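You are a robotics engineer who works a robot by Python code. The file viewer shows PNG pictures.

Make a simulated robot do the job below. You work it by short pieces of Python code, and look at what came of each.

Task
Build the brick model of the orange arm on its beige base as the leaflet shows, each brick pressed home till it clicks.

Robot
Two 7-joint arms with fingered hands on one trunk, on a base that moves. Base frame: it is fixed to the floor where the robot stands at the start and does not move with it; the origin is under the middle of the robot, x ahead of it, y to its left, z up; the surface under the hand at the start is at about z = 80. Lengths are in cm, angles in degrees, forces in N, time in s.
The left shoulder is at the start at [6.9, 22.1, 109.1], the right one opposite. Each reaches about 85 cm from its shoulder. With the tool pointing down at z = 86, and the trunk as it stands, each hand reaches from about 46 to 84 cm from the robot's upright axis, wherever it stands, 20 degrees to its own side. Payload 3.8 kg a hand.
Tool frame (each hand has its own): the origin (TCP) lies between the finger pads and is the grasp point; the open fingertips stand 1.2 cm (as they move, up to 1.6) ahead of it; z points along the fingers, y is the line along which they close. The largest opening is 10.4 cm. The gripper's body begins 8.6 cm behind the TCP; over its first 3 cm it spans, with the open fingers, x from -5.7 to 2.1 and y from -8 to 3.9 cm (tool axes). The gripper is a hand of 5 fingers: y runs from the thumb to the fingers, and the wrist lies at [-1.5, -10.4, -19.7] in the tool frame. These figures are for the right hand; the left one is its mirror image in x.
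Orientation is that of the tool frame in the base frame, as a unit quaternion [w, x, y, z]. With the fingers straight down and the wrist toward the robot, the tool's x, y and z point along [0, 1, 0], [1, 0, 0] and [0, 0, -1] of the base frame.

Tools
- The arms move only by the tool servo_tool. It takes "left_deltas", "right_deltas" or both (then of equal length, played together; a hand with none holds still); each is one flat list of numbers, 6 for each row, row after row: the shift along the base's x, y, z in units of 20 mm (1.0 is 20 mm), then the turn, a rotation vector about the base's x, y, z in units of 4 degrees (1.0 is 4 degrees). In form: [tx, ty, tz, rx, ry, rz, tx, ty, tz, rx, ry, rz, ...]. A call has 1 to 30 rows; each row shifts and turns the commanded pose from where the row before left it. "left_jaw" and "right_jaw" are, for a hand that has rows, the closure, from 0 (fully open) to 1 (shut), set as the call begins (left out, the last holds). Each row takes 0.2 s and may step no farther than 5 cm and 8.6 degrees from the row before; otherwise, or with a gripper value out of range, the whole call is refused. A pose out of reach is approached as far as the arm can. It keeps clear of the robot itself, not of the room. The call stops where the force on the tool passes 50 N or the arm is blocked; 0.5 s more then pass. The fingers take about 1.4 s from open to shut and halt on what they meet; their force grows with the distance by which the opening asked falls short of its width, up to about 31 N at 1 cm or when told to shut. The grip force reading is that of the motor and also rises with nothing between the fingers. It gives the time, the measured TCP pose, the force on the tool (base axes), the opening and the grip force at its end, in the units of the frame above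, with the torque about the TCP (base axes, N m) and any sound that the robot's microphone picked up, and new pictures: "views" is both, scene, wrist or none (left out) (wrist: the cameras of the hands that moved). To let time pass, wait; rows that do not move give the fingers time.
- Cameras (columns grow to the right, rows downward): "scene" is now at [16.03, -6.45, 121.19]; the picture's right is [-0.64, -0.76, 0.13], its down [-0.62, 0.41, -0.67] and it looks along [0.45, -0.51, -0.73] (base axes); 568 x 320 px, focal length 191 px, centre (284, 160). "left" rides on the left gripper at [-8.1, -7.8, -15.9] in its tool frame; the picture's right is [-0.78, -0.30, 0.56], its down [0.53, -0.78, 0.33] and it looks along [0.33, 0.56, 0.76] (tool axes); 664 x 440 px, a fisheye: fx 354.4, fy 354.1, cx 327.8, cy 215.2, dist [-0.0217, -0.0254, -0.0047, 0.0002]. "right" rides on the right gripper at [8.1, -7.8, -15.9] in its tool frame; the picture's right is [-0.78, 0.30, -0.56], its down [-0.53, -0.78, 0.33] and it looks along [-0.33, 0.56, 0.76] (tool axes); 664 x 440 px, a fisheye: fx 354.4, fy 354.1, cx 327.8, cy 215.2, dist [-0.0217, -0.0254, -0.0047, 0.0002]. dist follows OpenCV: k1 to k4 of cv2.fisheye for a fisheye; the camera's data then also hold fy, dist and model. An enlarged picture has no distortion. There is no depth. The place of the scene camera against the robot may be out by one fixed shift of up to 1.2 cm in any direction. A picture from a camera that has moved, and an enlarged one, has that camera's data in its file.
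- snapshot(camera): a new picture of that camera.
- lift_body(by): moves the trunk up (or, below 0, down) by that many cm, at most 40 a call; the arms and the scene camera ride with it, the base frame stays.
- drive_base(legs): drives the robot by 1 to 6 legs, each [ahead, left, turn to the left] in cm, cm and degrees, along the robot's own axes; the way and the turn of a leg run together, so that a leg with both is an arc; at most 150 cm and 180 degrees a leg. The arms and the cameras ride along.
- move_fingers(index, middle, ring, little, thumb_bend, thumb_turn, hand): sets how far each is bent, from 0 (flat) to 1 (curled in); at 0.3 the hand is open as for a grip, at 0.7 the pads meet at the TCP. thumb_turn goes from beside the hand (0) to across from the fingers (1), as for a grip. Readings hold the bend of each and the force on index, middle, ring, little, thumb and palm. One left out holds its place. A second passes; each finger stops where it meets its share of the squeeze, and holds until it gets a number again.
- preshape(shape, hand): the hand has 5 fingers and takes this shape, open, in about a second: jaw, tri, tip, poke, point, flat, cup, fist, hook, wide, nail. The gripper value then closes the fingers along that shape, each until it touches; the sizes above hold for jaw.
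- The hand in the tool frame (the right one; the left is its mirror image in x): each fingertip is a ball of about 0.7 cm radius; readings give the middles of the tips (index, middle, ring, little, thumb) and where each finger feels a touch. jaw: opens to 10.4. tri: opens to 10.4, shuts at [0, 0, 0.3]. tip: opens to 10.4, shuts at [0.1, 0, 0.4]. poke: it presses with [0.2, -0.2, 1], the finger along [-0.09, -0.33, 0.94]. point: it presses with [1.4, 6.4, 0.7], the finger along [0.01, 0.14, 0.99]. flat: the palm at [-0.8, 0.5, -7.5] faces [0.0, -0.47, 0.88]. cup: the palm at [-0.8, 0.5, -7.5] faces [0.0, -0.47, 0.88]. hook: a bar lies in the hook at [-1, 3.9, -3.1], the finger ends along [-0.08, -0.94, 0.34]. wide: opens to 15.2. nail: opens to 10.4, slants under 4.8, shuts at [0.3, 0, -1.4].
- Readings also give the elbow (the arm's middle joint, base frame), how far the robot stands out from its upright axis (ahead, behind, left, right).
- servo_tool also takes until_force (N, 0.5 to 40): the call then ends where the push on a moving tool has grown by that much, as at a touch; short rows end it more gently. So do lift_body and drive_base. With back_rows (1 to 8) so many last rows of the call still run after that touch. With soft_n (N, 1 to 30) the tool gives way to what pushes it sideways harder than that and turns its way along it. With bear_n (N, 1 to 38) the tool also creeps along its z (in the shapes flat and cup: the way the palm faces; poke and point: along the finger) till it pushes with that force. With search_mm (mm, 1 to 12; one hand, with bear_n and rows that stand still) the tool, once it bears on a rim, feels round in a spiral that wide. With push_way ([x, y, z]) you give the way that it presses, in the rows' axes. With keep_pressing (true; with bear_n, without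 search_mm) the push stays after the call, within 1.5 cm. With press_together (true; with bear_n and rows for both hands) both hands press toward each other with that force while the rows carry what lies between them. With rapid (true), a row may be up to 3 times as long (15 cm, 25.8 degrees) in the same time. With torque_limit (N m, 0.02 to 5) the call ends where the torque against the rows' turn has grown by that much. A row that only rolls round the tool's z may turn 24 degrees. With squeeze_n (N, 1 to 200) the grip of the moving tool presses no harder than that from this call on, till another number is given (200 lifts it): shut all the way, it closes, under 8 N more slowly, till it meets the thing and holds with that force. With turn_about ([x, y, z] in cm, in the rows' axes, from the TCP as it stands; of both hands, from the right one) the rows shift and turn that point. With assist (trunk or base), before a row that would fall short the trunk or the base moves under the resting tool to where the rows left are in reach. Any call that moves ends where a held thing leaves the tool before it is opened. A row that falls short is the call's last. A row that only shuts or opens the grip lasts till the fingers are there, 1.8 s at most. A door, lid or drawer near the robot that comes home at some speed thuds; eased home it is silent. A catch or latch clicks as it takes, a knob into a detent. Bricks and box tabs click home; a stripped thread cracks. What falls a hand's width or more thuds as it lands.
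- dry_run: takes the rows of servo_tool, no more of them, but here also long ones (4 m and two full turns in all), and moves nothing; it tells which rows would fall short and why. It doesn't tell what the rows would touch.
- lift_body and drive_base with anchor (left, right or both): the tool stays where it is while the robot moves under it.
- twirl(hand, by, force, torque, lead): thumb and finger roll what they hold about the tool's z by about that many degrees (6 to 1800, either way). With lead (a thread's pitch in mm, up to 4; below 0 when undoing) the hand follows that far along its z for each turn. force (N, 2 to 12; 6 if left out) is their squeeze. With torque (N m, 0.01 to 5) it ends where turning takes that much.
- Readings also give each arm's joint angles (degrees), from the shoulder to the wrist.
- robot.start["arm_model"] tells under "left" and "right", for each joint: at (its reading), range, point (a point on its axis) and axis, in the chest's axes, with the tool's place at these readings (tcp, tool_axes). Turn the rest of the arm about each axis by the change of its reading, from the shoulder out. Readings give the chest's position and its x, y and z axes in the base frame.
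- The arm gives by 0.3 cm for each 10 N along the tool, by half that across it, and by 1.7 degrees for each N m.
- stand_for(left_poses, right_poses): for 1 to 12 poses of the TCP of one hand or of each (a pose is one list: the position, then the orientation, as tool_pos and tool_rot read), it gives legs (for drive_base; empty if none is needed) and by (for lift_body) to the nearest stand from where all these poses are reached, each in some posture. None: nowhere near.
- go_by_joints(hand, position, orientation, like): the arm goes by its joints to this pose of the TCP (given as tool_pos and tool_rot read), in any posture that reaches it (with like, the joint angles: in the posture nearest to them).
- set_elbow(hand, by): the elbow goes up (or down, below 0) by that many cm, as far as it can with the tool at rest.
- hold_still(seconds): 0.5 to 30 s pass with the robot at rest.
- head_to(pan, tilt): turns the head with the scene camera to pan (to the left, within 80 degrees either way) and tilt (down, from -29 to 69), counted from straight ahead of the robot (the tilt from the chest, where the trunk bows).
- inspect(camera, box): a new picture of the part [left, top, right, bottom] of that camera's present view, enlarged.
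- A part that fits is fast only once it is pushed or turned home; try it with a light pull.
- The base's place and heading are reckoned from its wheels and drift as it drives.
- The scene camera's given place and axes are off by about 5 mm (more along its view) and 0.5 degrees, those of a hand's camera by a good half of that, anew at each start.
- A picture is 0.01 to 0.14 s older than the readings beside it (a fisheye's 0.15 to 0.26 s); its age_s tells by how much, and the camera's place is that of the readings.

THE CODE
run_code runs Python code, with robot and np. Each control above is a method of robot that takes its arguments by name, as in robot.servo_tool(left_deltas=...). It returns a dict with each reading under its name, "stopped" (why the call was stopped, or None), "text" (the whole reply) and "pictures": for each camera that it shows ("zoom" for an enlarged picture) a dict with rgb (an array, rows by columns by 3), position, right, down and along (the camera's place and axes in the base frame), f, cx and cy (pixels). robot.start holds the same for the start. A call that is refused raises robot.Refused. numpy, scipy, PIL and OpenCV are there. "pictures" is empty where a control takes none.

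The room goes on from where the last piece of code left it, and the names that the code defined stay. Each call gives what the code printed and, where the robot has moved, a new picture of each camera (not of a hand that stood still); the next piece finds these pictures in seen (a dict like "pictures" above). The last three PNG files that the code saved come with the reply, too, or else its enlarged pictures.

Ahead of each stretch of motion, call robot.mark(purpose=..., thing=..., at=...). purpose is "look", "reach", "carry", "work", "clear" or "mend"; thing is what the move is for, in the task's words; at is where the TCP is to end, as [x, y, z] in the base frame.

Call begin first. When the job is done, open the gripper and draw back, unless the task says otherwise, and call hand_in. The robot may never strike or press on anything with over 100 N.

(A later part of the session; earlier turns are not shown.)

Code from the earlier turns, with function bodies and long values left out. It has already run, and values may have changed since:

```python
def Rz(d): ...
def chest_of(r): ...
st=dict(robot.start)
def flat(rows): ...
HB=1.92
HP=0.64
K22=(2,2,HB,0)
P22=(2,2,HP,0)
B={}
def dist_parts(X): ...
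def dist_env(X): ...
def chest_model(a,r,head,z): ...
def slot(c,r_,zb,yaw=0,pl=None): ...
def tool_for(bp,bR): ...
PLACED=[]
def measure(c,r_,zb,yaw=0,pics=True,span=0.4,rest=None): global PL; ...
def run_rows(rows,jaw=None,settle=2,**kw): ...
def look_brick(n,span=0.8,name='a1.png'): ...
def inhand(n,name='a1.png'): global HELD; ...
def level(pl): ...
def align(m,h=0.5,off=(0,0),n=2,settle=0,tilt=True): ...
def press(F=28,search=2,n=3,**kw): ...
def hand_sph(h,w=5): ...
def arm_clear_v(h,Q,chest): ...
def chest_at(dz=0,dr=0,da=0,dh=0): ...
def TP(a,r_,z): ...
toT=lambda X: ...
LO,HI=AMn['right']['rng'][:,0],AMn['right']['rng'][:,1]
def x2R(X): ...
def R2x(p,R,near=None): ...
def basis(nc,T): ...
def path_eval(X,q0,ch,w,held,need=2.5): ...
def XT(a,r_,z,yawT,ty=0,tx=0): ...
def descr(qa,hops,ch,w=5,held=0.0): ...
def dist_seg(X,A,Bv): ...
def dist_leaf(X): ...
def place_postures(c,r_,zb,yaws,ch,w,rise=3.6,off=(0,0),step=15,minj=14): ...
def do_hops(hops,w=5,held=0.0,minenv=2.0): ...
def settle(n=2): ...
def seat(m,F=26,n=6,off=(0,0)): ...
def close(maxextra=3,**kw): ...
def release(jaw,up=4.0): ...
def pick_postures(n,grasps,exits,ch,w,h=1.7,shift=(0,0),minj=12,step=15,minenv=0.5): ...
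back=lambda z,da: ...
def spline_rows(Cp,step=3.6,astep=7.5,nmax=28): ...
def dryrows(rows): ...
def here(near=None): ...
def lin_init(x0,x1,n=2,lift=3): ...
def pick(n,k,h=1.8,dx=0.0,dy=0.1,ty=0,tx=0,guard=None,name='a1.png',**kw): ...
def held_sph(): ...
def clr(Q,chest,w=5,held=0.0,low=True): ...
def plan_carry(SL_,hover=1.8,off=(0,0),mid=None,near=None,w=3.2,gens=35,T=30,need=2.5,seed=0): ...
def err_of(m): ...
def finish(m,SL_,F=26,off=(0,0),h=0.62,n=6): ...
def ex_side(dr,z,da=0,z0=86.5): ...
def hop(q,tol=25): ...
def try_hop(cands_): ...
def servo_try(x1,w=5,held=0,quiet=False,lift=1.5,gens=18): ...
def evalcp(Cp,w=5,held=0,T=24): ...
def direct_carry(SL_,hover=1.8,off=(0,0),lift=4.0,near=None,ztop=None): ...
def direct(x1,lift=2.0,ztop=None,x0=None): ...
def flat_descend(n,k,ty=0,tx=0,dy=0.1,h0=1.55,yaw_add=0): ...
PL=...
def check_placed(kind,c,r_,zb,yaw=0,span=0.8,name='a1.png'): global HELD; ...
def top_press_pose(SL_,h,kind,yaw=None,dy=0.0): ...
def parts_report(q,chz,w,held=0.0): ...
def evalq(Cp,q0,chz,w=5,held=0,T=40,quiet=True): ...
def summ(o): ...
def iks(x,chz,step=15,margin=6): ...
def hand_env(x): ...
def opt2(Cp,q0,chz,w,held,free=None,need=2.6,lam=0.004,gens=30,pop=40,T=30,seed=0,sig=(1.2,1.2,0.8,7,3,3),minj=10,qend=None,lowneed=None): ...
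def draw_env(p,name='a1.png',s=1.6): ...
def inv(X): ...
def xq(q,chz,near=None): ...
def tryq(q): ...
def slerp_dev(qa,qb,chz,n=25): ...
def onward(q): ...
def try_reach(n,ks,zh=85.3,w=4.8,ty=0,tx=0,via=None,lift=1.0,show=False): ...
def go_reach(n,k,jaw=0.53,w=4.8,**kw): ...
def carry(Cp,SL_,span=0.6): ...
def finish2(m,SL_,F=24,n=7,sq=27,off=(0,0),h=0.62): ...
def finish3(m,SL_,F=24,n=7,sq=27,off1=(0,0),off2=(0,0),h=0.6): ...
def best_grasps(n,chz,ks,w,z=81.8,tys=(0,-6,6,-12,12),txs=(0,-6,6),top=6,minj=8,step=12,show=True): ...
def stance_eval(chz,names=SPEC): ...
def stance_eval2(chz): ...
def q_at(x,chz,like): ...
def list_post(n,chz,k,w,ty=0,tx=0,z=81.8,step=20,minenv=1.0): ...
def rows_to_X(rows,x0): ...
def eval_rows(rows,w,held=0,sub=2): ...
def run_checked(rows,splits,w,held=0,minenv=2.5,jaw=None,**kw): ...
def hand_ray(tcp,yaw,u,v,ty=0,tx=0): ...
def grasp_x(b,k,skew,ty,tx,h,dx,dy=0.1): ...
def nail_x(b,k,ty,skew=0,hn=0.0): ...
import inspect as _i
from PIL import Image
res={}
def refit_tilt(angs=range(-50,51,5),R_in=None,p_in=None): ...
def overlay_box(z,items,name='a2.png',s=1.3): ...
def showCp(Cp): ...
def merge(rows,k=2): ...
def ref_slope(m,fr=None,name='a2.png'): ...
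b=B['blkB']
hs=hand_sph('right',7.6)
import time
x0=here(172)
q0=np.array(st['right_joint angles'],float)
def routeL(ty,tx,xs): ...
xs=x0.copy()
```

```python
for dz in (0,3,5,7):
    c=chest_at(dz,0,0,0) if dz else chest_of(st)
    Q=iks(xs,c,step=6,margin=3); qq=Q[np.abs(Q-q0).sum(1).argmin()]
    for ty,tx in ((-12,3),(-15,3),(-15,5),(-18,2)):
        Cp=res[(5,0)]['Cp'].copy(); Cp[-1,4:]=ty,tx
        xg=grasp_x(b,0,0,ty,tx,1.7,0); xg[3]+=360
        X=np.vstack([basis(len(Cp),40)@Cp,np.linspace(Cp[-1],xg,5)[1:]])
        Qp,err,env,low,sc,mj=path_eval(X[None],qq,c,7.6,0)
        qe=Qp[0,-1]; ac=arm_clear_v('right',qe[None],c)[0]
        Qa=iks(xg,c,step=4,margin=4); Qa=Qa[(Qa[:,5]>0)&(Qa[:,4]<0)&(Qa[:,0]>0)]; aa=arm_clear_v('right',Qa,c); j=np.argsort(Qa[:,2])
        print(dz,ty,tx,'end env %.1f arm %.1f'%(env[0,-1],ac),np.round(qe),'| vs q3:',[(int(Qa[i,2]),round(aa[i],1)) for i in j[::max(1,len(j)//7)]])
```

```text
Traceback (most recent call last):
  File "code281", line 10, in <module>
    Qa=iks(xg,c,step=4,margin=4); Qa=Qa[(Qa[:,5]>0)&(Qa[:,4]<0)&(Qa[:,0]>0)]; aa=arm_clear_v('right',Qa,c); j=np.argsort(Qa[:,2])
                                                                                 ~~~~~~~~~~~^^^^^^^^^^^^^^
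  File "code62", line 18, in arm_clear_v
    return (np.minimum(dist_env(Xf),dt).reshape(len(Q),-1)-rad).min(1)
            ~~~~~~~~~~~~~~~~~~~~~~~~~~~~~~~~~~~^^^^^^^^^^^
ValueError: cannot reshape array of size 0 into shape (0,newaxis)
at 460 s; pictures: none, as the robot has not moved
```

```python
for dz in (0,3,5,7):
    c=chest_at(dz,0,0,0) if dz else chest_of(st)
    Q=iks(xs,c,step=6,margin=3); qq=Q[np.abs(Q-q0).sum(1).argmin()]
    for ty,tx in ((-12,3),(-15,3),(-15,5),(-18,2)):
        Cp=res[(5,0)]['Cp'].copy(); Cp[-1,4:]=ty,tx
        xg=grasp_x(b,0,0,ty,tx,1.7,0); xg[3]+=360
        X=np.vstack([basis(len(Cp),40)@Cp,np.linspace(Cp[-1],xg,5)[1:]])
        Qp,err,env,low,sc,mj=path_eval(X[None],qq,c,7.6,0)
        qe=Qp[0,-1]; ac=arm_clear_v('right',qe[None],c)[0]
        Qa=iks(xg,c,step=4,margin=0); Qa=Qa[(Qa[:,5]>0)&(Qa[:,4]<0)]; aa=arm_clear_v('right',Qa,c) if len(Qa) else []; j=np.argsort(Qa[:,2])
        print(dz,ty,tx,'end env %.1f arm %.1f err %.2f'%(env[0,-1],ac,err.max()),np.round(qe),'| vs q3:',[(int(Qa[i,2]),round(float(aa[i]),1)) for i in j[::max(1,len(j)//7)]])
print(LO,HI)
```

```text
0 -12 3 end env 0.9 arm 0.9 err 0.16 [  54.   89. -105.   73. -109.   60.  -66.] | vs q3: [(-40, 0.8), (-7, 1.8), (-2, 1.6), (2, -0.4), (6, -1.1), (12, -2.4), (18, -3.2), (23, -3.2), (144, 0.7)]
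0 -15 3 end env 1.2 arm 1.2 err 0.16 [  54.   87. -104.   70. -107.   63.  -70.] | vs q3: [(-129, 1.3), (-43, 0.9), (-14, 0.3), (-4, -0.4), (2, -1.2), (7, -2.0), (12, -2.6), (16, -2.6), (20, -2.7), (24, -2.6)]
0 -15 5 end env 1.6 arm 1.6 err 0.16 [  54.   87. -104.   69. -105.   62.  -72.] | vs q3: [(-133, 1.8), (-43, 1.3), (-14, 0.8), (-3, 0.0), (2, -0.8), (8, -1.6), (12, -2.5), (16, -2.8), (20, -2.8), (25, -2.8)]
0 -18 2 end env 1.3 arm 1.3 err 0.16 [  54.   85. -104.   67. -107.   66.  -72.] | vs q3: [(-140, 1.6), (-65, 1.0), (-21, 0.0), (-5, -1.2), (4, -2.6), (12, -3.2), (19, -3.2)]
3 -12 3 end env 1.0 arm 1.0 err 0.14 [  45.   83. -100.   67. -108.   57.  -66.] | vs q3: [(-138, 1.4), (-79, 0.9), (-31, 0.1), (-11, -0.8), (0, -1.8), (8, -2.8), (16, -2.8)]
3 -15 3 end env 1.4 arm 1.4 err 0.14 [  45.   81. -100.   63. -106.   60.  -70.] | vs q3: [(-144, 1.9), (-105, 1.4), (-54, 0.8), (-25, -0.1), (-9, -1.2), (1, -2.4), (10, -2.9), (18, -3.0)]
3 -15 5 end env 1.6 arm 1.8 err 0.14 [  45.   82. -100.   62. -103.   59.  -72.] | vs q3: [(-145, 2.3), (-106, 1.9), (-55, 1.2), (-25, 0.4), (-9, -0.7), (1, -1.9), (10, -2.7), (18, -2.8)]
3 -18 2 end env 1.4 arm 1.4 err 0.14 [  45.   79.  -99.   60. -105.   63.  -72.] | vs q3: [(-139, 2.0), (-106, 1.5), (-63, 0.9), (-34, -0.1), (-15, -1.1), (-3, -2.3), (6, -2.8), (15, -2.8)]
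5 -12 3 end env 1.0 arm 1.0 err 0.14 [  39.   79.  -96.   62. -107.   56.  -66.] | vs q3: [(-145, 1.6), (-113, 1.2), (-70, 0.7), (-37, -0.0), (-18, -0.9), (-4, -1.8), (5, -2.6), (13, -2.6)]
5 -15 3 end env 1.4 arm 1.4 err 0.14 [  39.   77.  -96.   58. -105.   58.  -71.] | vs q3: [(-141, 1.9), (-113, 1.6), (-77, 1.0), (-45, 0.3), (-24, -0.5), (-10, -1.6), (0, -2.7), (10, -3.2)]
5 -15 5 end env 1.6 arm 1.8 err 0.14 [  39.   78.  -95.   57. -102.   57.  -73.] | vs q3: [(-142, 2.4), (-114, 2.1), (-77, 1.5), (-46, 0.8), (-24, -0.1), (-10, -1.2), (0, -2.2), (10, -3.0)]
5 -18 2 end env 1.3 arm 1.3 err 0.14 [  40.   75.  -95.   55. -105.   61.  -74.] | vs q3: [(-145, 2.1), (-122, 1.7), (-92, 1.3), (-61, 0.7), (-37, -0.2), (-20, -1.2), (-7, -2.1), (3, -2.6)]
7 -12 3 end env 0.9 arm 0.9 err 0.14 [  34.   75.  -92.   56. -107.   54.  -67.] | vs q3: [(-143, 1.5), (-119, 1.3), (-88, 0.9), (-57, 0.4), (-34, -0.4), (-18, -1.3), (-5, -2.2), (5, -2.8)]
7 -15 3 end env 1.2 arm 1.2 err 0.14 [  35.   73.  -92.   52. -105.   57.  -72.] | vs q3: [(-146, 1.9), (-126, 1.7), (-100, 1.4), (-72, 0.8), (-48, 0.1), (-29, -0.6), (-14, -1.6), (-2, -2.6), (7, -2.9)]
7 -15 5 end env 1.6 arm 1.6 err 0.14 [  34.   73.  -91.   51. -102.   56.  -75.] | vs q3: [(-141, 2.3), (-119, 2.1), (-91, 1.6), (-64, 1.1), (-41, 0.4), (-24, -0.5), (-10, -1.5), (0, -2.5), (10, -3.1)]
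7 -18 2 end env 1.1 arm 1.1 err 0.14 [  35.   70.  -91.   48. -105.   60.  -75.] | vs q3: [(-144, 1.9), (-125, 1.7), (-101, 1.3), (-77, 0.8), (-54, 0.2), (-35, -0.7), (-19, -1.6), (-7, -2.5), (3, -2.9)]
[ -66.  -23. -147.    2. -164. -115. -172.] [170. 147. 147. 144. 164. 115. 172.]
at 460 s; pictures: none, as the robot has not moved
```

```python
ch=chest_of(st)
xgB=grasp_x(b,0,0,-15,4,1.72,0); xgB[3]+=360
Cp=res[(0,0)]['Cp'].copy(); Cp[-1]=xgB+np.array([0,0,3.4,0,0,0]); Cp[-1,:2]+=(TP(-0.4,-0.4,0)-TP(0,0,0))[:2]
xs=x0.copy(); xs[2]+=0.034*24.6+3.5; Cp[0]=xs
free=np.zeros((len(Cp),6)); free[1:-1]=1
o=opt2(Cp,q0,ch,7.8,0,free=free,need=2.8,gens=40,T=40,minj=9,sig=(2,2,1.5,8,3,3),lowneed=2.0,lam=0.008)
print(summ(o),round(o['cost'],2)); showCp(o['Cp']); print(np.round(o['env'],1)); print(np.round(o['low'],1)); print(np.round(o['Q'][::5]))
CpL=o['Cp']; rowsL=np.array(spline_rows(CpL,step=3.6,astep=7.5)).reshape(-1,6); print(len(rowsL))
up=np.zeros((1,6)); up[0,2]=(xs[2]-x0[2])/2
d=robot.dry_run(right_deltas=flat(np.vstack([up,rowsL]))); print(d['text'][:500])
```

```text
env 2.2 self 23.4 mj 8 |q6| 67 err 0.26 step 9 [ 42.  43. -39.  85. -83. 102.  87.] -> [  43.   93.  -89.   76. -108.   67.  -71.] 0.87
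    [12.3  8.8 96.7] yawT 194 [-0. -4.]
    [15.8  9.6 98.4] yawT 201 [-1.  8.]
    [30.4  5.3 94.2] yawT 239 [-3. 15.]
    [45.  10.8 90.5] yawT 290 [-4. 11.]
    [50.2 24.7 88. ] yawT 310 [-9.  7.]
    [49.4 40.2 86.7] yawT 312 [-14.   5.]
    [50.9 48.8 85.1] yawT 314 [-15.   4.]
[8.4 8.3 8.4 8.5 8.7 8.9 9.2 9.5 9.5 8.2 7.  6.3 6.1 5.9 6.2 6.2 5.6 5.5 5.8 6.2 5.7 5.2 4.8 4.5 4.2 4.  3.8 3.6 3.5 3.4 3.4 3.3 3.1 3.  2.9 2.9 2.9
 2.9 2.6 2.2]
[3.1 3.2 2.6 2.4 2.1 2.  3.1 4.7 6.4 8.3 9.8 9.3 8.9 8.4 8.  7.6 7.3 6.9 6.6 6.3 6.  5.8 5.5 5.2 5.  4.7 4.5 4.3 4.  3.8 3.6 3.4 3.2 3.  2.7 2.5 2.2
 1.8 1.4 1. ]
[[  42.   43.  -39.   85.  -83.  102.   87.]
 [  53.   48.  -51.   80.  -90.  106.   66.]
 [  63.   46.  -63.   62.  -98.  107.   24.]
 [  68.   43.  -70.   44. -108.  104.  -17.]
 [  68.   46.  -75.   39. -113.   98.  -44.]
 [  64.   56.  -78.   49. -115.   93.  -57.]
 [  58.   70.  -79.   63. -114.   88.  -63.]
 [  50.   85.  -83.   75. -111.   79.  -66.]]
26
every row is in reach
right fingertips at the last pose, as now bent (base frame): [[63.9, -62.3, 83.2], [62.5, -62.9, 83.7], [61.8, -61.2, 90.8], [60.8, -61.5, 91.7], [61.7, -58.9, 83.7]]
at 460 s; pictures: scene
```

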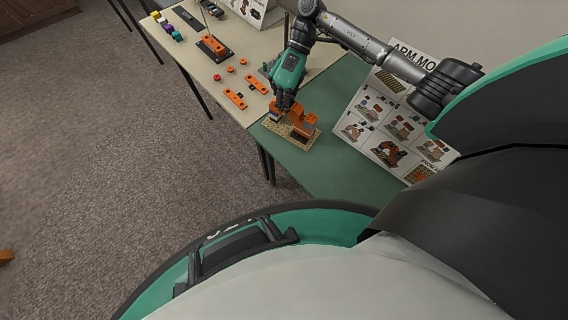

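```python
r=release(0.26,up=4.0)
print(PL[0])
THING='black 2x4 brick'
CpL[0]=here(172)
rowsL=np.array(spline_rows(CpL,step=3.6,astep=7.5)).reshape(-1,6); print(len(rowsL))
robot.mark(purpose='reach',thing=THING,at=[float(v) for v in xgB[:3]])
ok=run_checked(rowsL,[15,21],7.8,held=0,minenv=1.5)
if ok: z=look_brick('blkB'); print(toT(B['blkB']['pos']))
```

```text
pos [40.13, -9.95, 95.98] ypr [174.08  -4.3   -0.02] F [1.0, -0.3, -0.1] T [-0.02, -0.02, 0.02] w 7.69 ff [0.1, 0.0, 0.0, 0.0, 0.0, 0.0] q [40.5, 42.8, -37.7, 85.5, -84.3, 102.2, 87.3] t 461.4
   stopped: None {}
[ 40.16 -11.46  80.06]
26
   rest: env 2.2 self 23.1 mj 7 |q6| 67 err 0.05 step 6 [ 41.  43. -38.  85. -85. 102.  87.] -> [  43.   93.  -88.   77. -108.   67.  -70.]
pos [69.18, -26.56, 89.98] ypr [-88.54   9.84  -5.74] F [0.5, -0.6, 0.4] T [-0.01, -0.02, 0.0] w 7.72 ff [0.0, 0.0, 0.0, 0.0, 0.0, 0.0] q [65.6, 49.8, -73.9, 43.8, -115.4, 97.2, -49.3] t 465.1
   stopped: None {}
   rest: env 2.3 self 26.1 mj 18 |q6| 67 err 0.06 step 3 [  66.   49.  -74.   43. -115.   97.  -50.] -> [  41.   93.  -87.   77. -108.   67.  -70.]
pos [66.18, -47.11, 87.1] ypr [-70.34   5.95 -12.03] F [0.4, 0.9, 0.3] T [-0.02, -0.03, 0.0] w 7.72 ff [0.0, 0.0, 0.0, 0.0, 0.1, 0.0] q [49.9, 80.9, -78.3, 72.2, -112.2, 82.6, -65.5] t 467.0
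   stopped: None {}
   rest: env 2.2 self 29.2 mj 32 |q6| 67 err 0.04 step 2 [  50.   81.  -78.   72. -112.   83.  -65.] -> [  41.   93.  -86.   76. -108.   67.  -71.]
pos [62.42, -60.69, 85.23] ypr [-67.44   3.78 -14.73] F [-0.2, 0.0, 0.1] T [0.02, -0.02, 0.0] w 7.72 ff [0.0, 0.0, 0.1, 0.0, 0.0, 0.0] q [39.0, 93.5, -84.9, 76.6, -107.8, 66.3, -70.7] t 468.4
   stopped: None {'right_mean force': [0.06, -0.05, 0.04]}
blkB [ 63.03 -61.2   79.97] moved [ 0.38 -0.11  0.14] yaw -66.41 was -66.37 {'n': 497, 'N': 526, 'mad': 0.0051, 'sh': 0.035, 's': 0.64}
[51.6  49.09 79.97]
at 468 s; pictures: scene, right, a1.png
```

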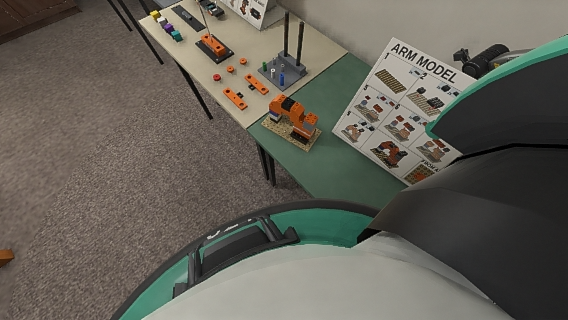

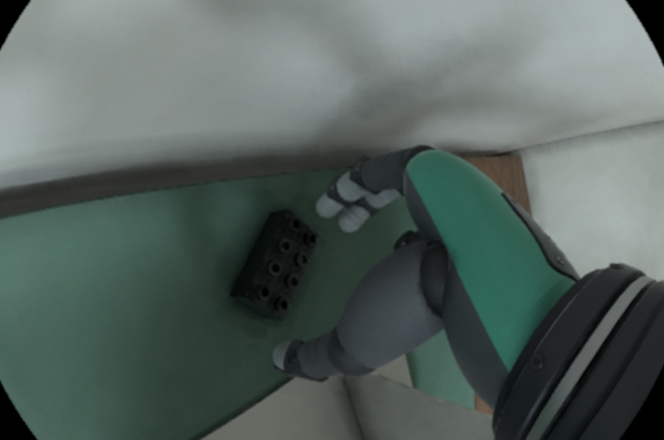

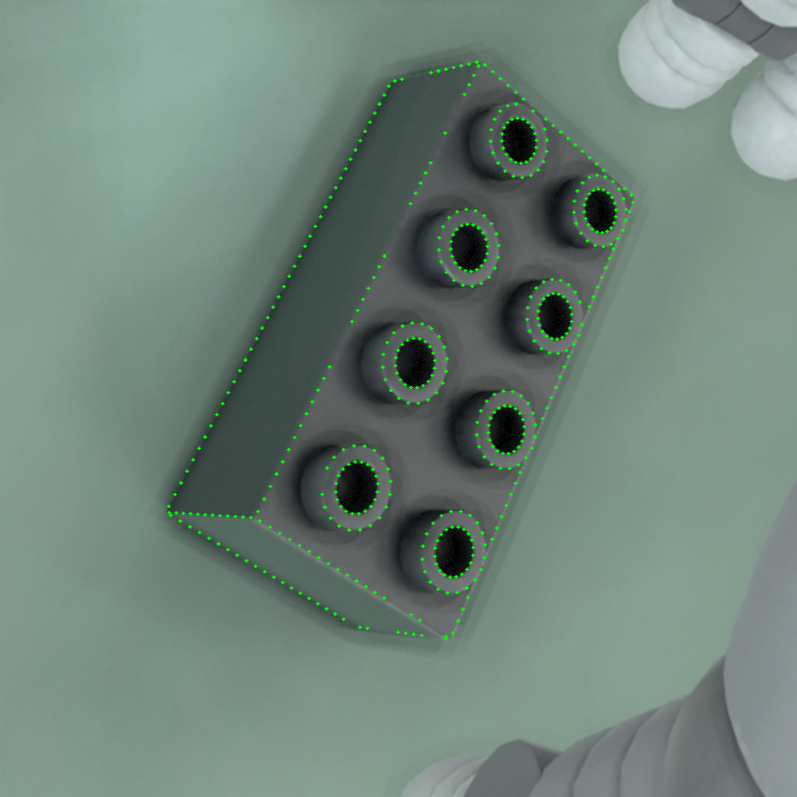

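```python
b=B['blkB']; tips=np.array(st['right_fingertips'])[[0,1,4]]; print(tips); ch=chest_of(st); q0=np.array(st['right_joint angles'],float)
for ty,tx,h,dx in [(-15,4,1.72,0.1),(-14,3,1.7,0.1),(-13,3,1.7,0.1),(-12,2,1.7,0.1)]:
    x=grasp_x(b,0,0,ty,tx,h,dx,dy=0.0); W=x[:3]+tips@x2R(x).T; L=(W-np.r_[b['pos'][:2],80])@Rz(b['yaw'])
    X=np.linspace(here(x[3]),x,6); Qp,err,env,low,sc,mj=path_eval(X[None],q0,ch,7.7,0)
    hs=hand_sph('right',7.7); Xs=x[:3]+hs[:,:3]@x2R(x).T
    print(ty,tx,np.round(L,2).tolist(),'hand %.2f arm %.2f'%((dist_env(Xs)-hs[:,3]).min(),arm_clear_v('right',Qp[0,-1:],ch)[0]))
```

```text
[[ 0.93  4.51  0.38]
 [-0.89  4.6   0.4 ]
 [ 0.07 -4.69  0.25]]
-15 4 [[4.47, 0.82, 0.81], [4.56, -0.95, 1.25], [-4.7, 0.19, 1.78]] hand 1.40 arm 1.63
-14 3 [[4.48, 0.85, 0.88], [4.57, -0.92, 1.29], [-4.7, 0.17, 1.68]] hand 1.47 arm 1.32
-13 3 [[4.48, 0.87, 0.89], [4.57, -0.91, 1.28], [-4.7, 0.17, 1.68]] hand 1.51 arm 1.23
-12 2 [[4.49, 0.9, 0.98], [4.58, -0.89, 1.34], [-4.7, 0.15, 1.6]] hand 1.58 arm 0.92
at 468 s; pictures: none, as the robot has not moved
```

```python
robot.mark(purpose='reach',thing=THING,at=[float(v) for v in b['pos']+[0,0,1.7]])
ok=pick('blkB',0,h=1.72,dx=0.1,dy=0.05,ty=-14.5,tx=3.5,guard=4,squeeze_n=22)
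print(ok)
```

```text
sim rows 2 err 0.01 jm 50 maxstep 4 arm clr 1.5 hand clr 1.4 self True qend [  37.   87.  -87.   69. -108.   63.  -70.]
pos [63.28, -61.31, 81.76] ypr [-67.51   3.29 -14.7 ] F [0.0, 1.0, 1.1] T [-0.02, -0.02, -0.01] w 7.72 ff [1.1, 0.0, 0.0, 0.0, 0.0, 0.0] q [37.0, 87.1, -86.1, 68.2, -107.4, 62.9, -71.4] t 470.8
   stopped: stopped in row 3 (right hand): the force on the tool changed by as much as was asked; the commanded pose now lies on the row's line, as far along as the tool got {'right_touch': [[1.34, 4.93, 1.08], None, None, None, None], 'stopped in row 3 (right hand)': "the force on the tool changed by as much as was asked; the commanded pose now lies on the row's line, as far along as the tool got"}
False
at 471 s; pictures: scene, right
```

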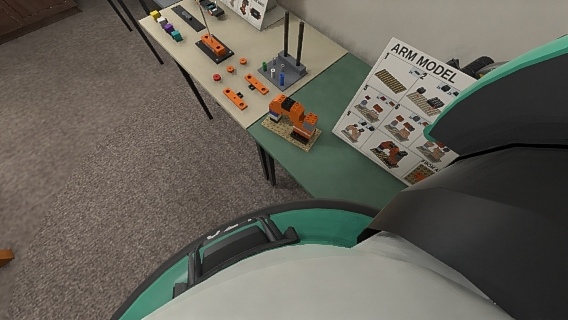

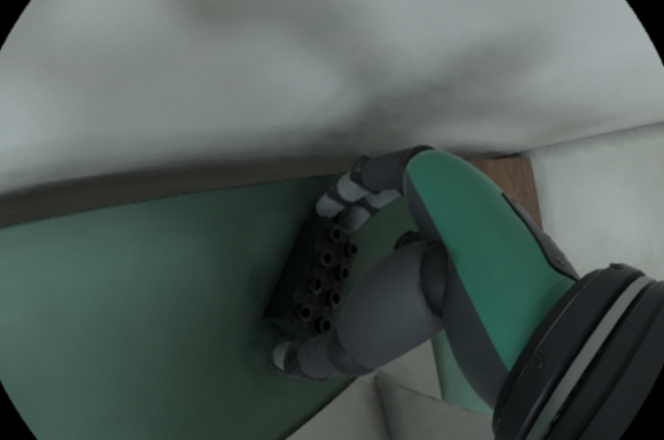

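```python
rows=np.zeros((3,6)); rows[0,2]=0.04
r=run_rows(rows,jaw=1.0,settle=0,squeeze_n=22)
f=r['right_finger forces']
if not (f[4]>16 and min(f[:2])>5): r=run_rows(np.zeros((3,6)),settle=0)
inhand('blkB')
```

```text
pos [63.26, -61.33, 81.8] ypr [-67.52   3.4  -14.68] F [0.2, 0.5, 0.7] T [-0.02, 0.0, -0.03] w 5.4 ff [11.0, 11.1, 0.0, 0.0, 22.2, 0.0] q [36.9, 87.4, -86.1, 68.5, -107.3, 62.8, -71.4] t 472.6
   stopped: None {'right_mean force': [0.36, 0.07, 0.26], 'right_touch': [[0.92, 3.13, 0.41], [-0.81, 3.17, 0.38], None, None, [-0.07, -3.21, 0.31]]}
in hand [ 0.3  -0.1   1.94] world [ 62.99 -61.21  79.85] [-65.85   0.45  -0.63] {'n': 407, 'N': 433, 'mad': 0.004, 'sh': 0.026} tips [[0.96, 3.67, 0.4], [-0.73, 3.63, 0.42], [-2.46, -0.68, -6.33], [-3.6, -0.7, -6.82], [0.03, -3.63, 0.31]]
at 473 s; pictures: scene, right, a1.png
```

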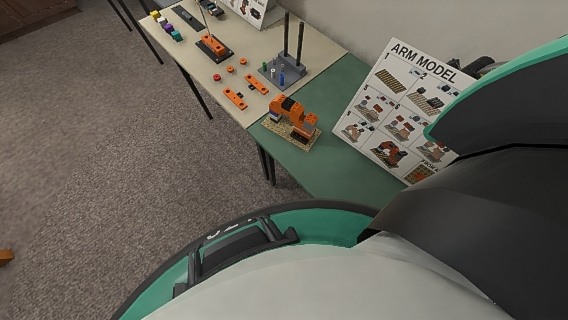

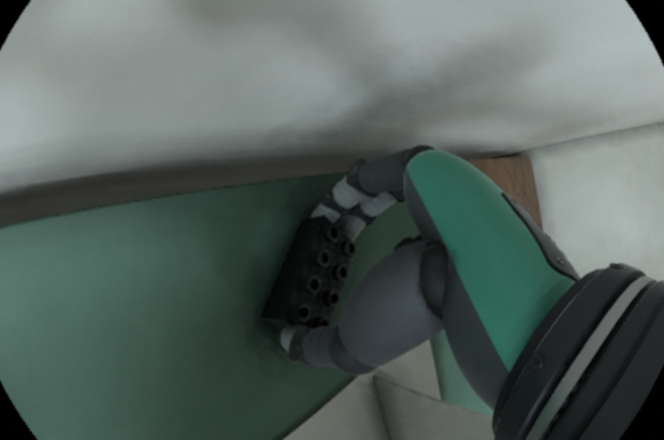

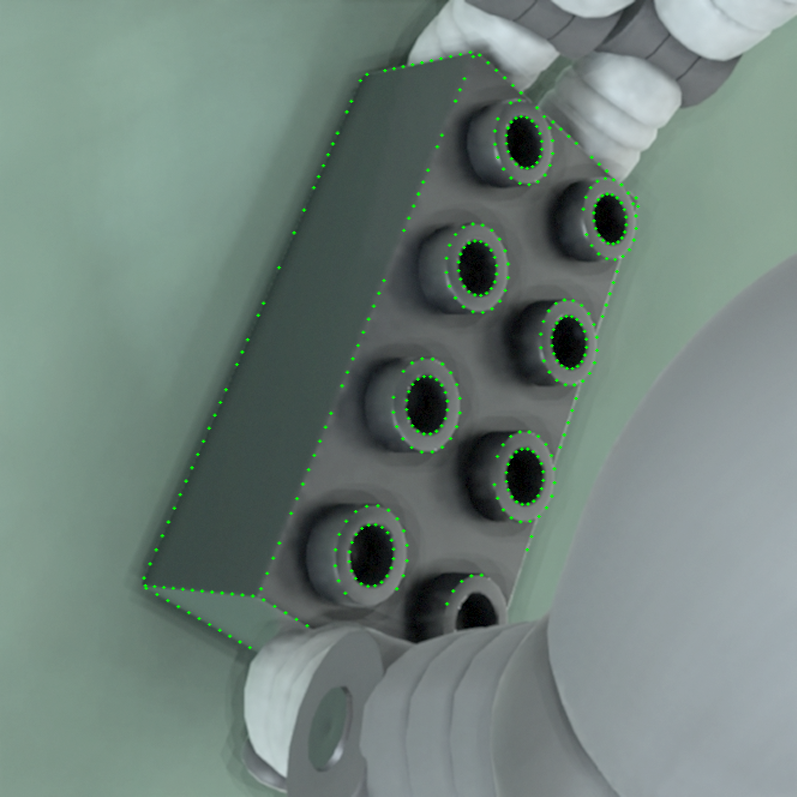

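```python
x0=here(293); q0=np.array(st['right_joint angles'],float); ch=chest_of(st)
for yw in (90,270):
    bp,bR=slot(9.5,2.5,5*HB+2*HP,yw,pl=level(PL)); tp,tR=tool_for(bp+[0,0,1.7],bR)
    x1=R2x(tp,tR,170)
    if abs(x1[3]-172)<20: break
SLOT=(9.5,2.5,5*HB+2*HP,yw); print(SLOT,x1)
a=x0.copy(); a[2]+=4.0; a[:2]+=(TP(-0.5,-0.5,0)-TP(0,0,0))[:2]
c=x1.copy(); c[2]+=2.5
mid=CpL[2:-1][::-1].copy()
Cp=np.vstack([x0,a,mid,XT(19,13,99,205,-10,7),c,x1])
free=np.zeros((len(Cp),6)); free[2:-2]=1
o=opt2(Cp,q0,ch,5.4,1,free=free,need=2.8,gens=40,T=50,minj=9,sig=(2,2,1.5,7,3,3),lam=0.01)
print(summ(o),round(o['cost'],2)); showCp(o['Cp']); print(np.round(o['env'],1)); print(np.round(o['low'],1)); print(np.round(o['Q'][::6]))
CpM=o['Cp']; rowsC=np.array(spline_rows(CpM,step=3.6,astep=7.5)).reshape(-1,6); print(len(rowsC))
d=robot.dry_run(right_deltas=flat(np.vstack([merge(rowsC[:4]),rowsC[4:-4],merge(rowsC[-4:])]))); print(d['text'][:500])
```

```text
(9.5, 2.5, 10.879999999999999, 270) [ 39.04 -17.94  95.23 171.11 -14.01   3.06]
env 1.3 self 24.7 mj 9 |q6| 63 err 0.12 step 8 [  37.   87.  -86.   69. -108.   63.  -71.] -> [ 38.  78. -55. 113. -70.  67.  77.] 2.85
    [51.9 49.1 81.8] yawT 313 [-15.   4.]
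    [51.4 48.6 85.8] yawT 313 [-15.   4.]
    [48.2 39.9 86.9] yawT 313 [-15.   6.]
    [50.2 24.5 88.3] yawT 310 [-10.   9.]
    [44.7 11.1 90.6] yawT 290 [-5. 11.]
    [30.5  5.6 94.4] yawT 239 [-3. 15.]
    [18.9 12.9 99. ] yawT 204 [-10.   7.]
    [14.1 16.9 97.7] yawT 191 [-14.   3.]
    [14.1 16.9 95.2] yawT 191 [-14.   3.]
[ 1.3  1.5  1.8  2.2  2.5  2.8  2.8  2.7  2.6  2.7  2.8  3.   3.2  3.3  3.2  3.1  3.1  3.1  3.2  3.4  3.7  4.   4.4  4.9  5.4  5.8  5.3  5.2  5.6
  6.2  6.2  6.   6.3  6.8  7.3  8.1  7.4  6.6  6.2  6.1  6.5  7.1  7.9  8.7  9.4 10.  10.4 10.3  9.9  9.5]
[-2.6 -1.3 -0.3  0.5  1.1  1.6  1.9  2.1  2.3  2.5  2.6  2.8  2.9  3.1  3.3  3.4  3.6  3.8  4.1  4.3  4.5  4.8  5.1  5.4  5.7  6.1  6.4  6.8  7.3
  7.7  8.2  8.6  9.1  9.7 10.1  8.6  7.3  6.2  5.1  4.1  3.4  2.8  2.6  2.6  2.7  2.6  2.4  2.1  1.8  1.2]
[[  37.   87.  -86.   69. -108.   63.  -71.]
 [  43.   90.  -81.   78. -110.   75.  -68.]
 [  50.   78.  -75.   70. -113.   85.  -66.]
 [  59.   61.  -72.   54. -116.   93.  -61.]
 [  66.   47.  -71.   42. -115.   99.  -44.]
 [  67.   45.  -68.   51. -102.  106.   -2.]
 [  59.   53.  -60.   76.  -87.  103.   44.]
 [  48.   68.  -54.  101.  -74.   86.   71.]
 [  39.   78.  -55.  114.  -69.   68.   78.]]
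27
every row is in reach
right fingertips at the last pose, as now bent (base frame): [[35.4, -18.0, 94.4], [35.6, -16.4, 94.8], [39.5, -17.1, 101.9], [39.6, -16.1, 102.7], [42.7, -18.4, 95.1]]
at 473 s; pictures: scene
```

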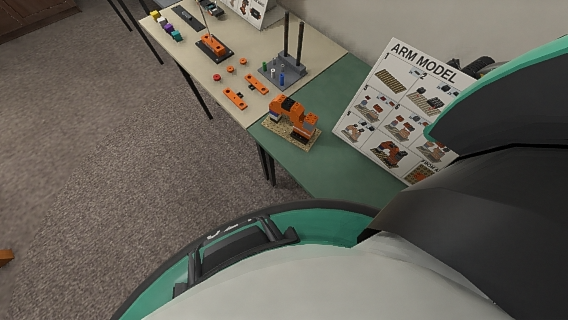

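```python
robot.mark(purpose='carry',thing=THING,at=[float(v) for v in x1[:3]-np.array([0,0,1.7])])
ok=run_checked(rowsC,[12],5.4,held=1,minenv=1.2)
if ok: m=measure(*SLOT,span=0.5)
```

```text
rest: env 1.3 self 24.7 mj 9 |q6| 63 err 0.11 step 5 [  37.   87.  -86.   69. -108.   63.  -71.] -> [ 38.  78. -55. 113. -70.  67.  77.]
pos [68.7, -25.72, 90.09] ypr [-90.93  10.98  -6.08] F [0.3, -0.2, 0.4] T [-0.02, -0.03, 0.02] w 5.35 ff [10.6, 10.1, 0.0, 0.0, 20.9, 0.0] q [63.7, 48.8, -68.1, 44.0, -117.8, 99.3, -47.6] t 475.6
   stopped: None {'right_touch': [[0.89, 3.1, 0.41], [-0.84, 3.14, 0.34], None, None, [-0.04, -3.19, 0.35]]}
   rest: env 4.7 self 24.7 mj 8 |q6| 68 err 0.11 step 6 [  64.   47.  -68.   42. -118.   99.  -48.] -> [ 34.  77. -51. 113. -71.  68.  77.]
pos [38.83, -17.94, 94.94] ypr [170.56   3.01 -14.02] F [-0.3, 0.1, -0.8] T [0.0, 0.03, 0.02] w 5.35 ff [10.9, 10.8, 0.0, 0.1, 21.8, 0.1] q [31.6, 77.7, -48.1, 114.7, -71.2, 67.4, 78.4] t 479.1
   stopped: None {'right_mean force': [-0.54, 0.17, -0.17], 'right_touch': [[0.86, 3.13, 0.35], [-0.93, 3.2, 0.38], None, None, [-0.06, -3.22, 0.31]]}
held {'n': 395, 'N': 430, 'mad': 0.0069, 'sh': 0.039} in hand [ 0.32 -0.02  1.68] shift [ 0.02  0.07 -0.26] [0.35 0.49 0.82] | plate [ 40.04 -11.65  79.86] [-97.83   0.05   0.01] {'n': 1289, 'N': 1328, 'mad': 0.0082, 'sh': 0.021} 0.32
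ERROR plate axes [-0.11 -0.22  1.86] ypr [ 0.37 -0.88  0.53]
at 479 s; pictures: scene, right, a1.png
```

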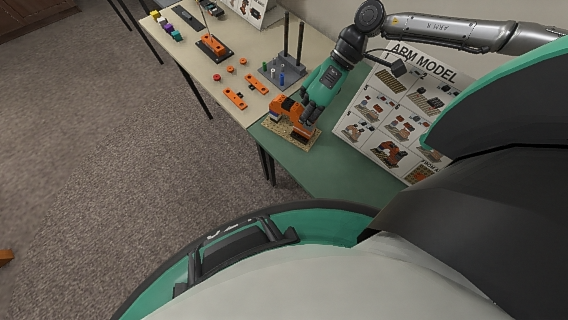

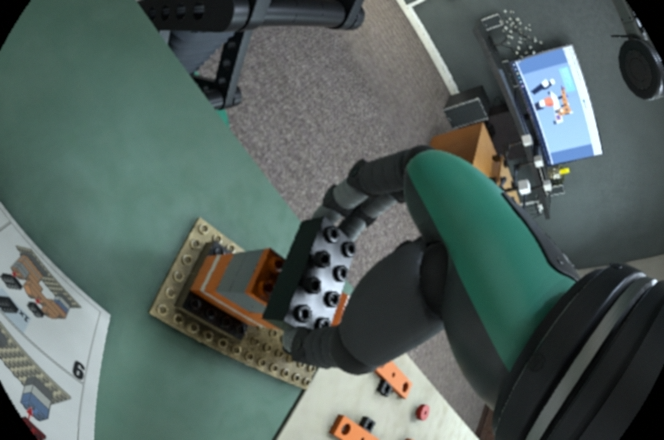

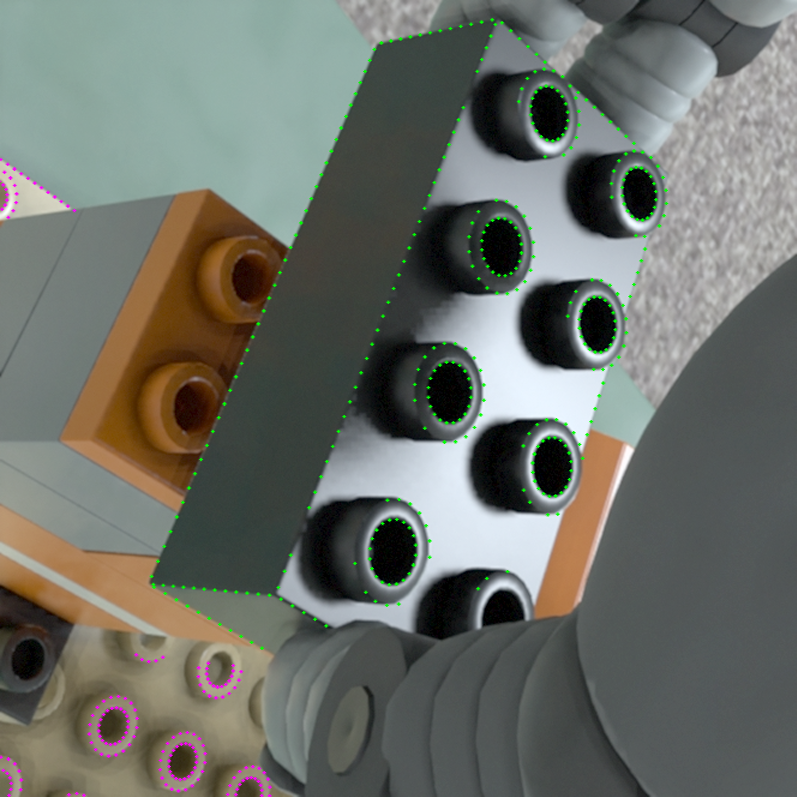

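```python
z=robot.inspect(camera='scene',box=[325,110,435,195])['pictures']['zoom']; Image.fromarray(z['rgb']).save('a1.png'); print(z['rgb'].shape)
import os,glob
print(sorted(glob.glob('*.png')))
```

```text
(320, 568, 3)
['a1.png', 'a2.png', 'a3.png', 'a4.png', 'a5.png', 'a6.png']
at 479 s; pictures: a1.png
```

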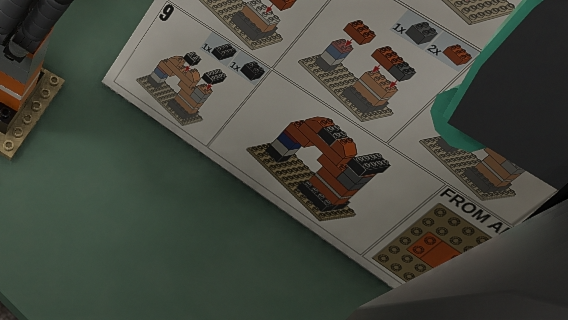

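```python
z=robot.inspect(camera='scene',box=[355,132,425,172])['pictures']['zoom']
im=Image.fromarray(z['rgb']).resize((1420,800),Image.LANCZOS); im=Image.fromarray((255*(np.array(im)/255.)**0.6).astype('uint8')).rotate(30,resample=Image.BICUBIC); im.save('a1.png')
```

```text
at 479 s; pictures: a1.png
```

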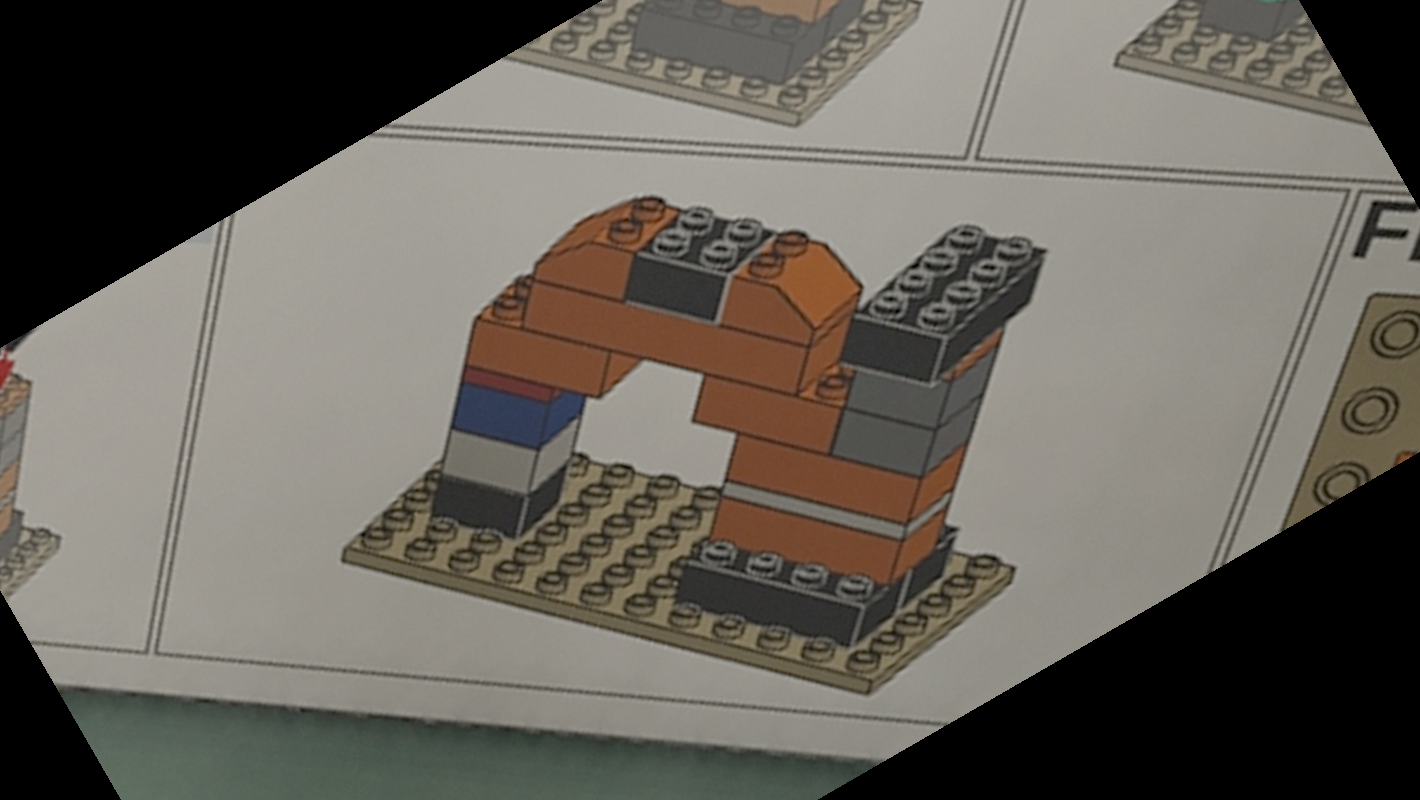

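```python
r=align(m,h=0.8,n=2,settle=2)
m=measure(*SLOT,span=0.3)
gp,gR=slot(9.5,2.5,5*HB+HP,0)
overlay_box(m['z'],[(P22,gp,gR,(255,0,0))])
```

```text
pos [39.18, -18.14, 94.03] ypr [170.45   2.27 -14.95] F [0.2, -0.2, -0.5] T [-0.04, 0.0, 0.03] w 5.32 ff [11.1, 10.3, 0.1, 0.0, 21.3, 0.0] q [30.3, 77.8, -48.4, 113.1, -70.1, 65.9, 75.2] t 480.0
   stopped: None {'right_mean force': [-0.1, -0.04, 0.03], 'right_touch': [[0.92, 3.22, 0.37], [-0.94, 3.2, 0.37], None, None, [-0.11, -3.2, 0.34]]}
held {'n': 388, 'N': 423, 'mad': 0.0066, 'sh': 0.037} in hand [ 0.33 -0.2   1.7 ] shift [ 0.01 -0.18  0.02] [-0.06  0.13 -0.2 ] | plate [ 40.19 -11.69  80.02] [-97.92   0.1    0.09] {'n': 1208, 'N': 1315, 'mad': 0.0069, 'sh': 0.024} 0.25
ERROR plate axes [-0.01  0.18  0.79] ypr [ 0.35  0.23 -0.13]
at 480 s; pictures: scene, right, a1.png, a2.png
```

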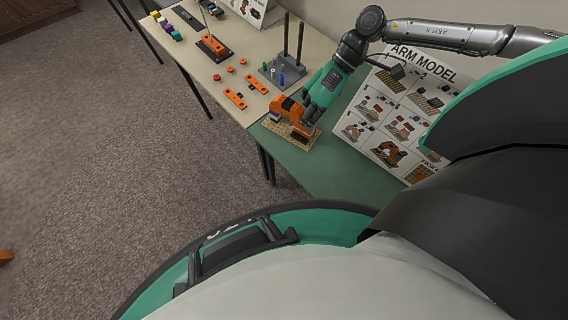

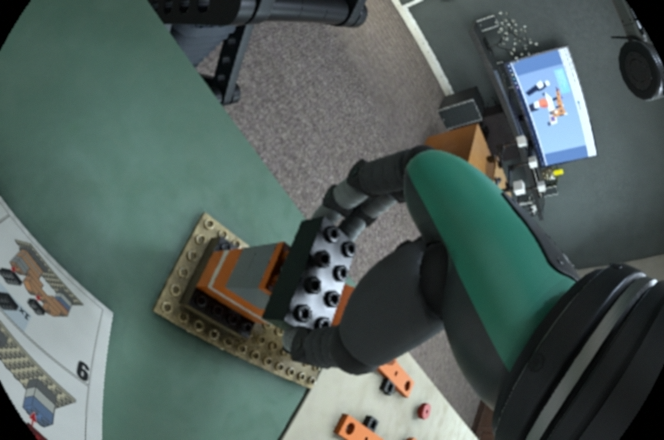

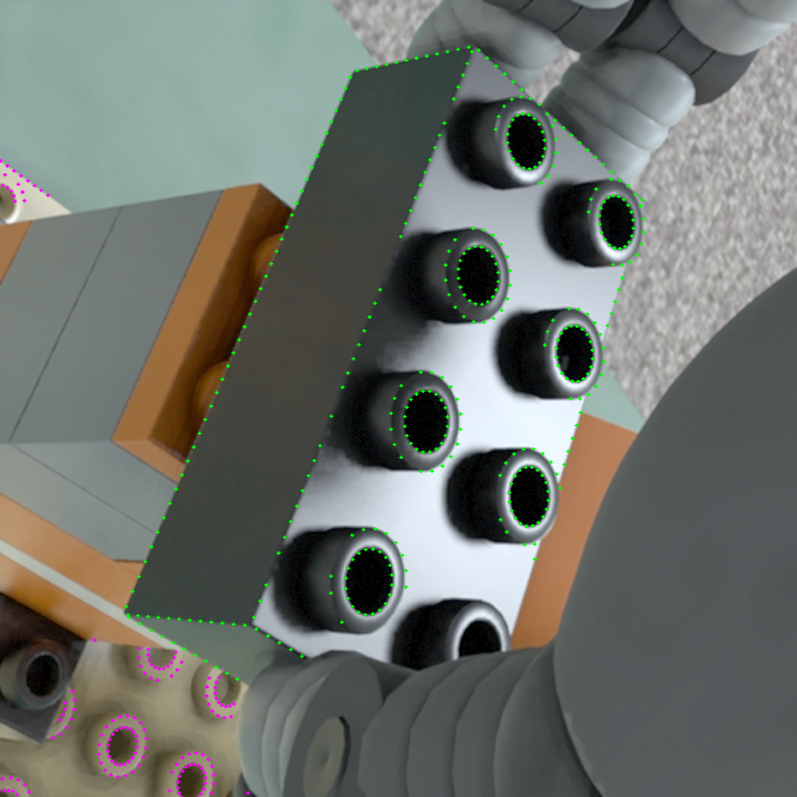

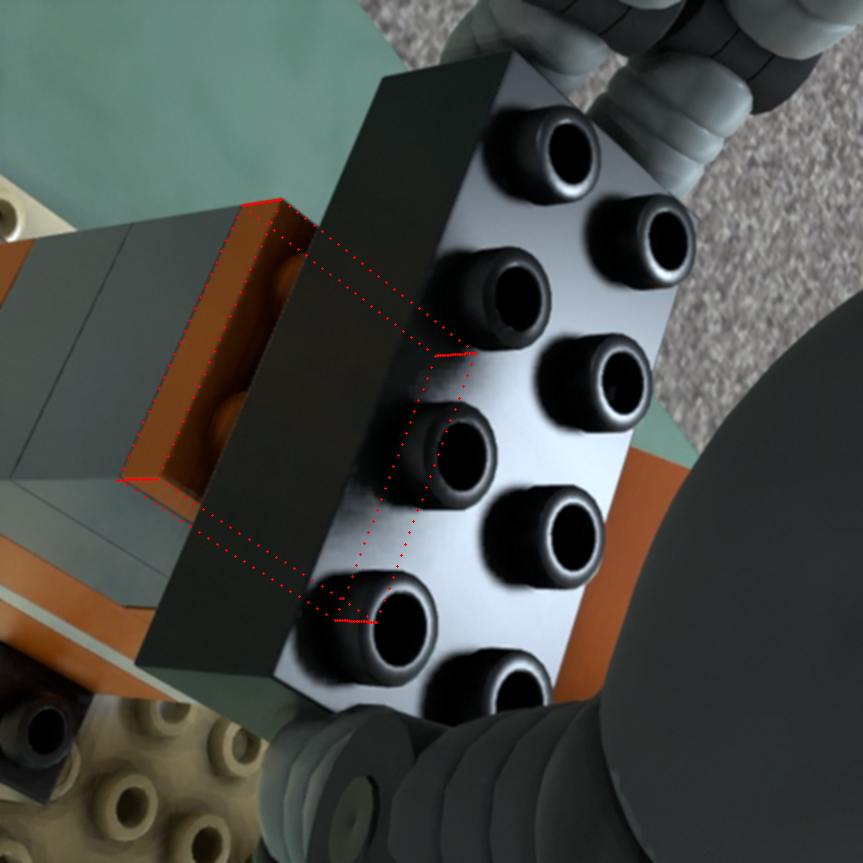

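```python
st.pop('heard',None)
r=align(m,h=0.45,n=2,settle=1)
m=measure(*SLOT,pics=False,span=0.3); e,a=err_of(m); print(e,a)
if np.hypot(e[0],e[1])<0.16 and abs(a[0])<2:
    r=press(F=24,search=0,n=7,push_way=(0,0,-1),squeeze_n=28,right_jaw=1.0); print(r.get('heard'))
m=measure(*SLOT,span=0.3)
```

```text
pos [38.94, -18.15, 93.69] ypr [170.02   2.58 -14.5 ] F [0.2, 1.0, 0.1] T [0.01, 0.0, 0.0] w 5.32 ff [10.9, 9.9, 0.1, 0.0, 20.8, 0.1] q [30.2, 77.5, -48.7, 113.4, -71.0, 65.5, 76.4] t 480.7
   stopped: None {'right_touch': [[0.89, 3.15, 0.42], [-0.91, 3.07, 0.4], None, None, [0.04, -3.2, 0.28]]}
held {'n': 376, 'N': 407, 'mad': 0.0064, 'sh': 0.039} in hand [ 0.19 -0.21  1.75] shift [-0.14 -0.01  0.06] [-1.14 -0.5   0.11] | plate [ 40.15 -11.53  79.91] [-97.93   0.07   0.1 ] {'n': 1179, 'N': 1274, 'mad': 0.0069, 'sh': 0.026} 0.28
ERROR plate axes [0.06 0.04 0.54] ypr [-1.22 -0.32 -0.34]
[0.06 0.04 0.54] [-1.22 -0.34  0.32]
pos [38.86, -18.15, 93.0] ypr [169.98   2.68 -15.17] F [1.3, -4.4, 23.4] T [0.05, -0.07, 0.05] w 5.16 ff [13.1, 13.8, 0.1, 0.1, 28.3, 0.0] q [29.5, 76.9, -49.1, 112.7, -71.5, 64.6, 75.4] t 482.3
   stopped: None {'right_mean force': [0.67, -2.82, 14.96], 'right_touch': [[0.75, 3.07, 0.38], [-0.98, 3.13, 0.42], None, None, [-0.11, -3.31, 0.23]], 'heard': 'click'}
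click
held {'n': 366, 'N': 397, 'mad': 0.0064, 'sh': 0.038} in hand [ 0.15 -0.22  1.52] shift [-0.04 -0.01 -0.23] [0.96 0.35 0.58] | plate [ 40.11 -11.59  79.99] [-97.86   0.12   0.09] {'n': 1180, 'N': 1257, 'mad': 0.0068, 'sh': 0.024} 0.3
ERROR plate axes [ 0.   -0.02  0.01] ypr [-0.34 -0.27  0.14]
at 482 s; pictures: scene, right, a1.png
```

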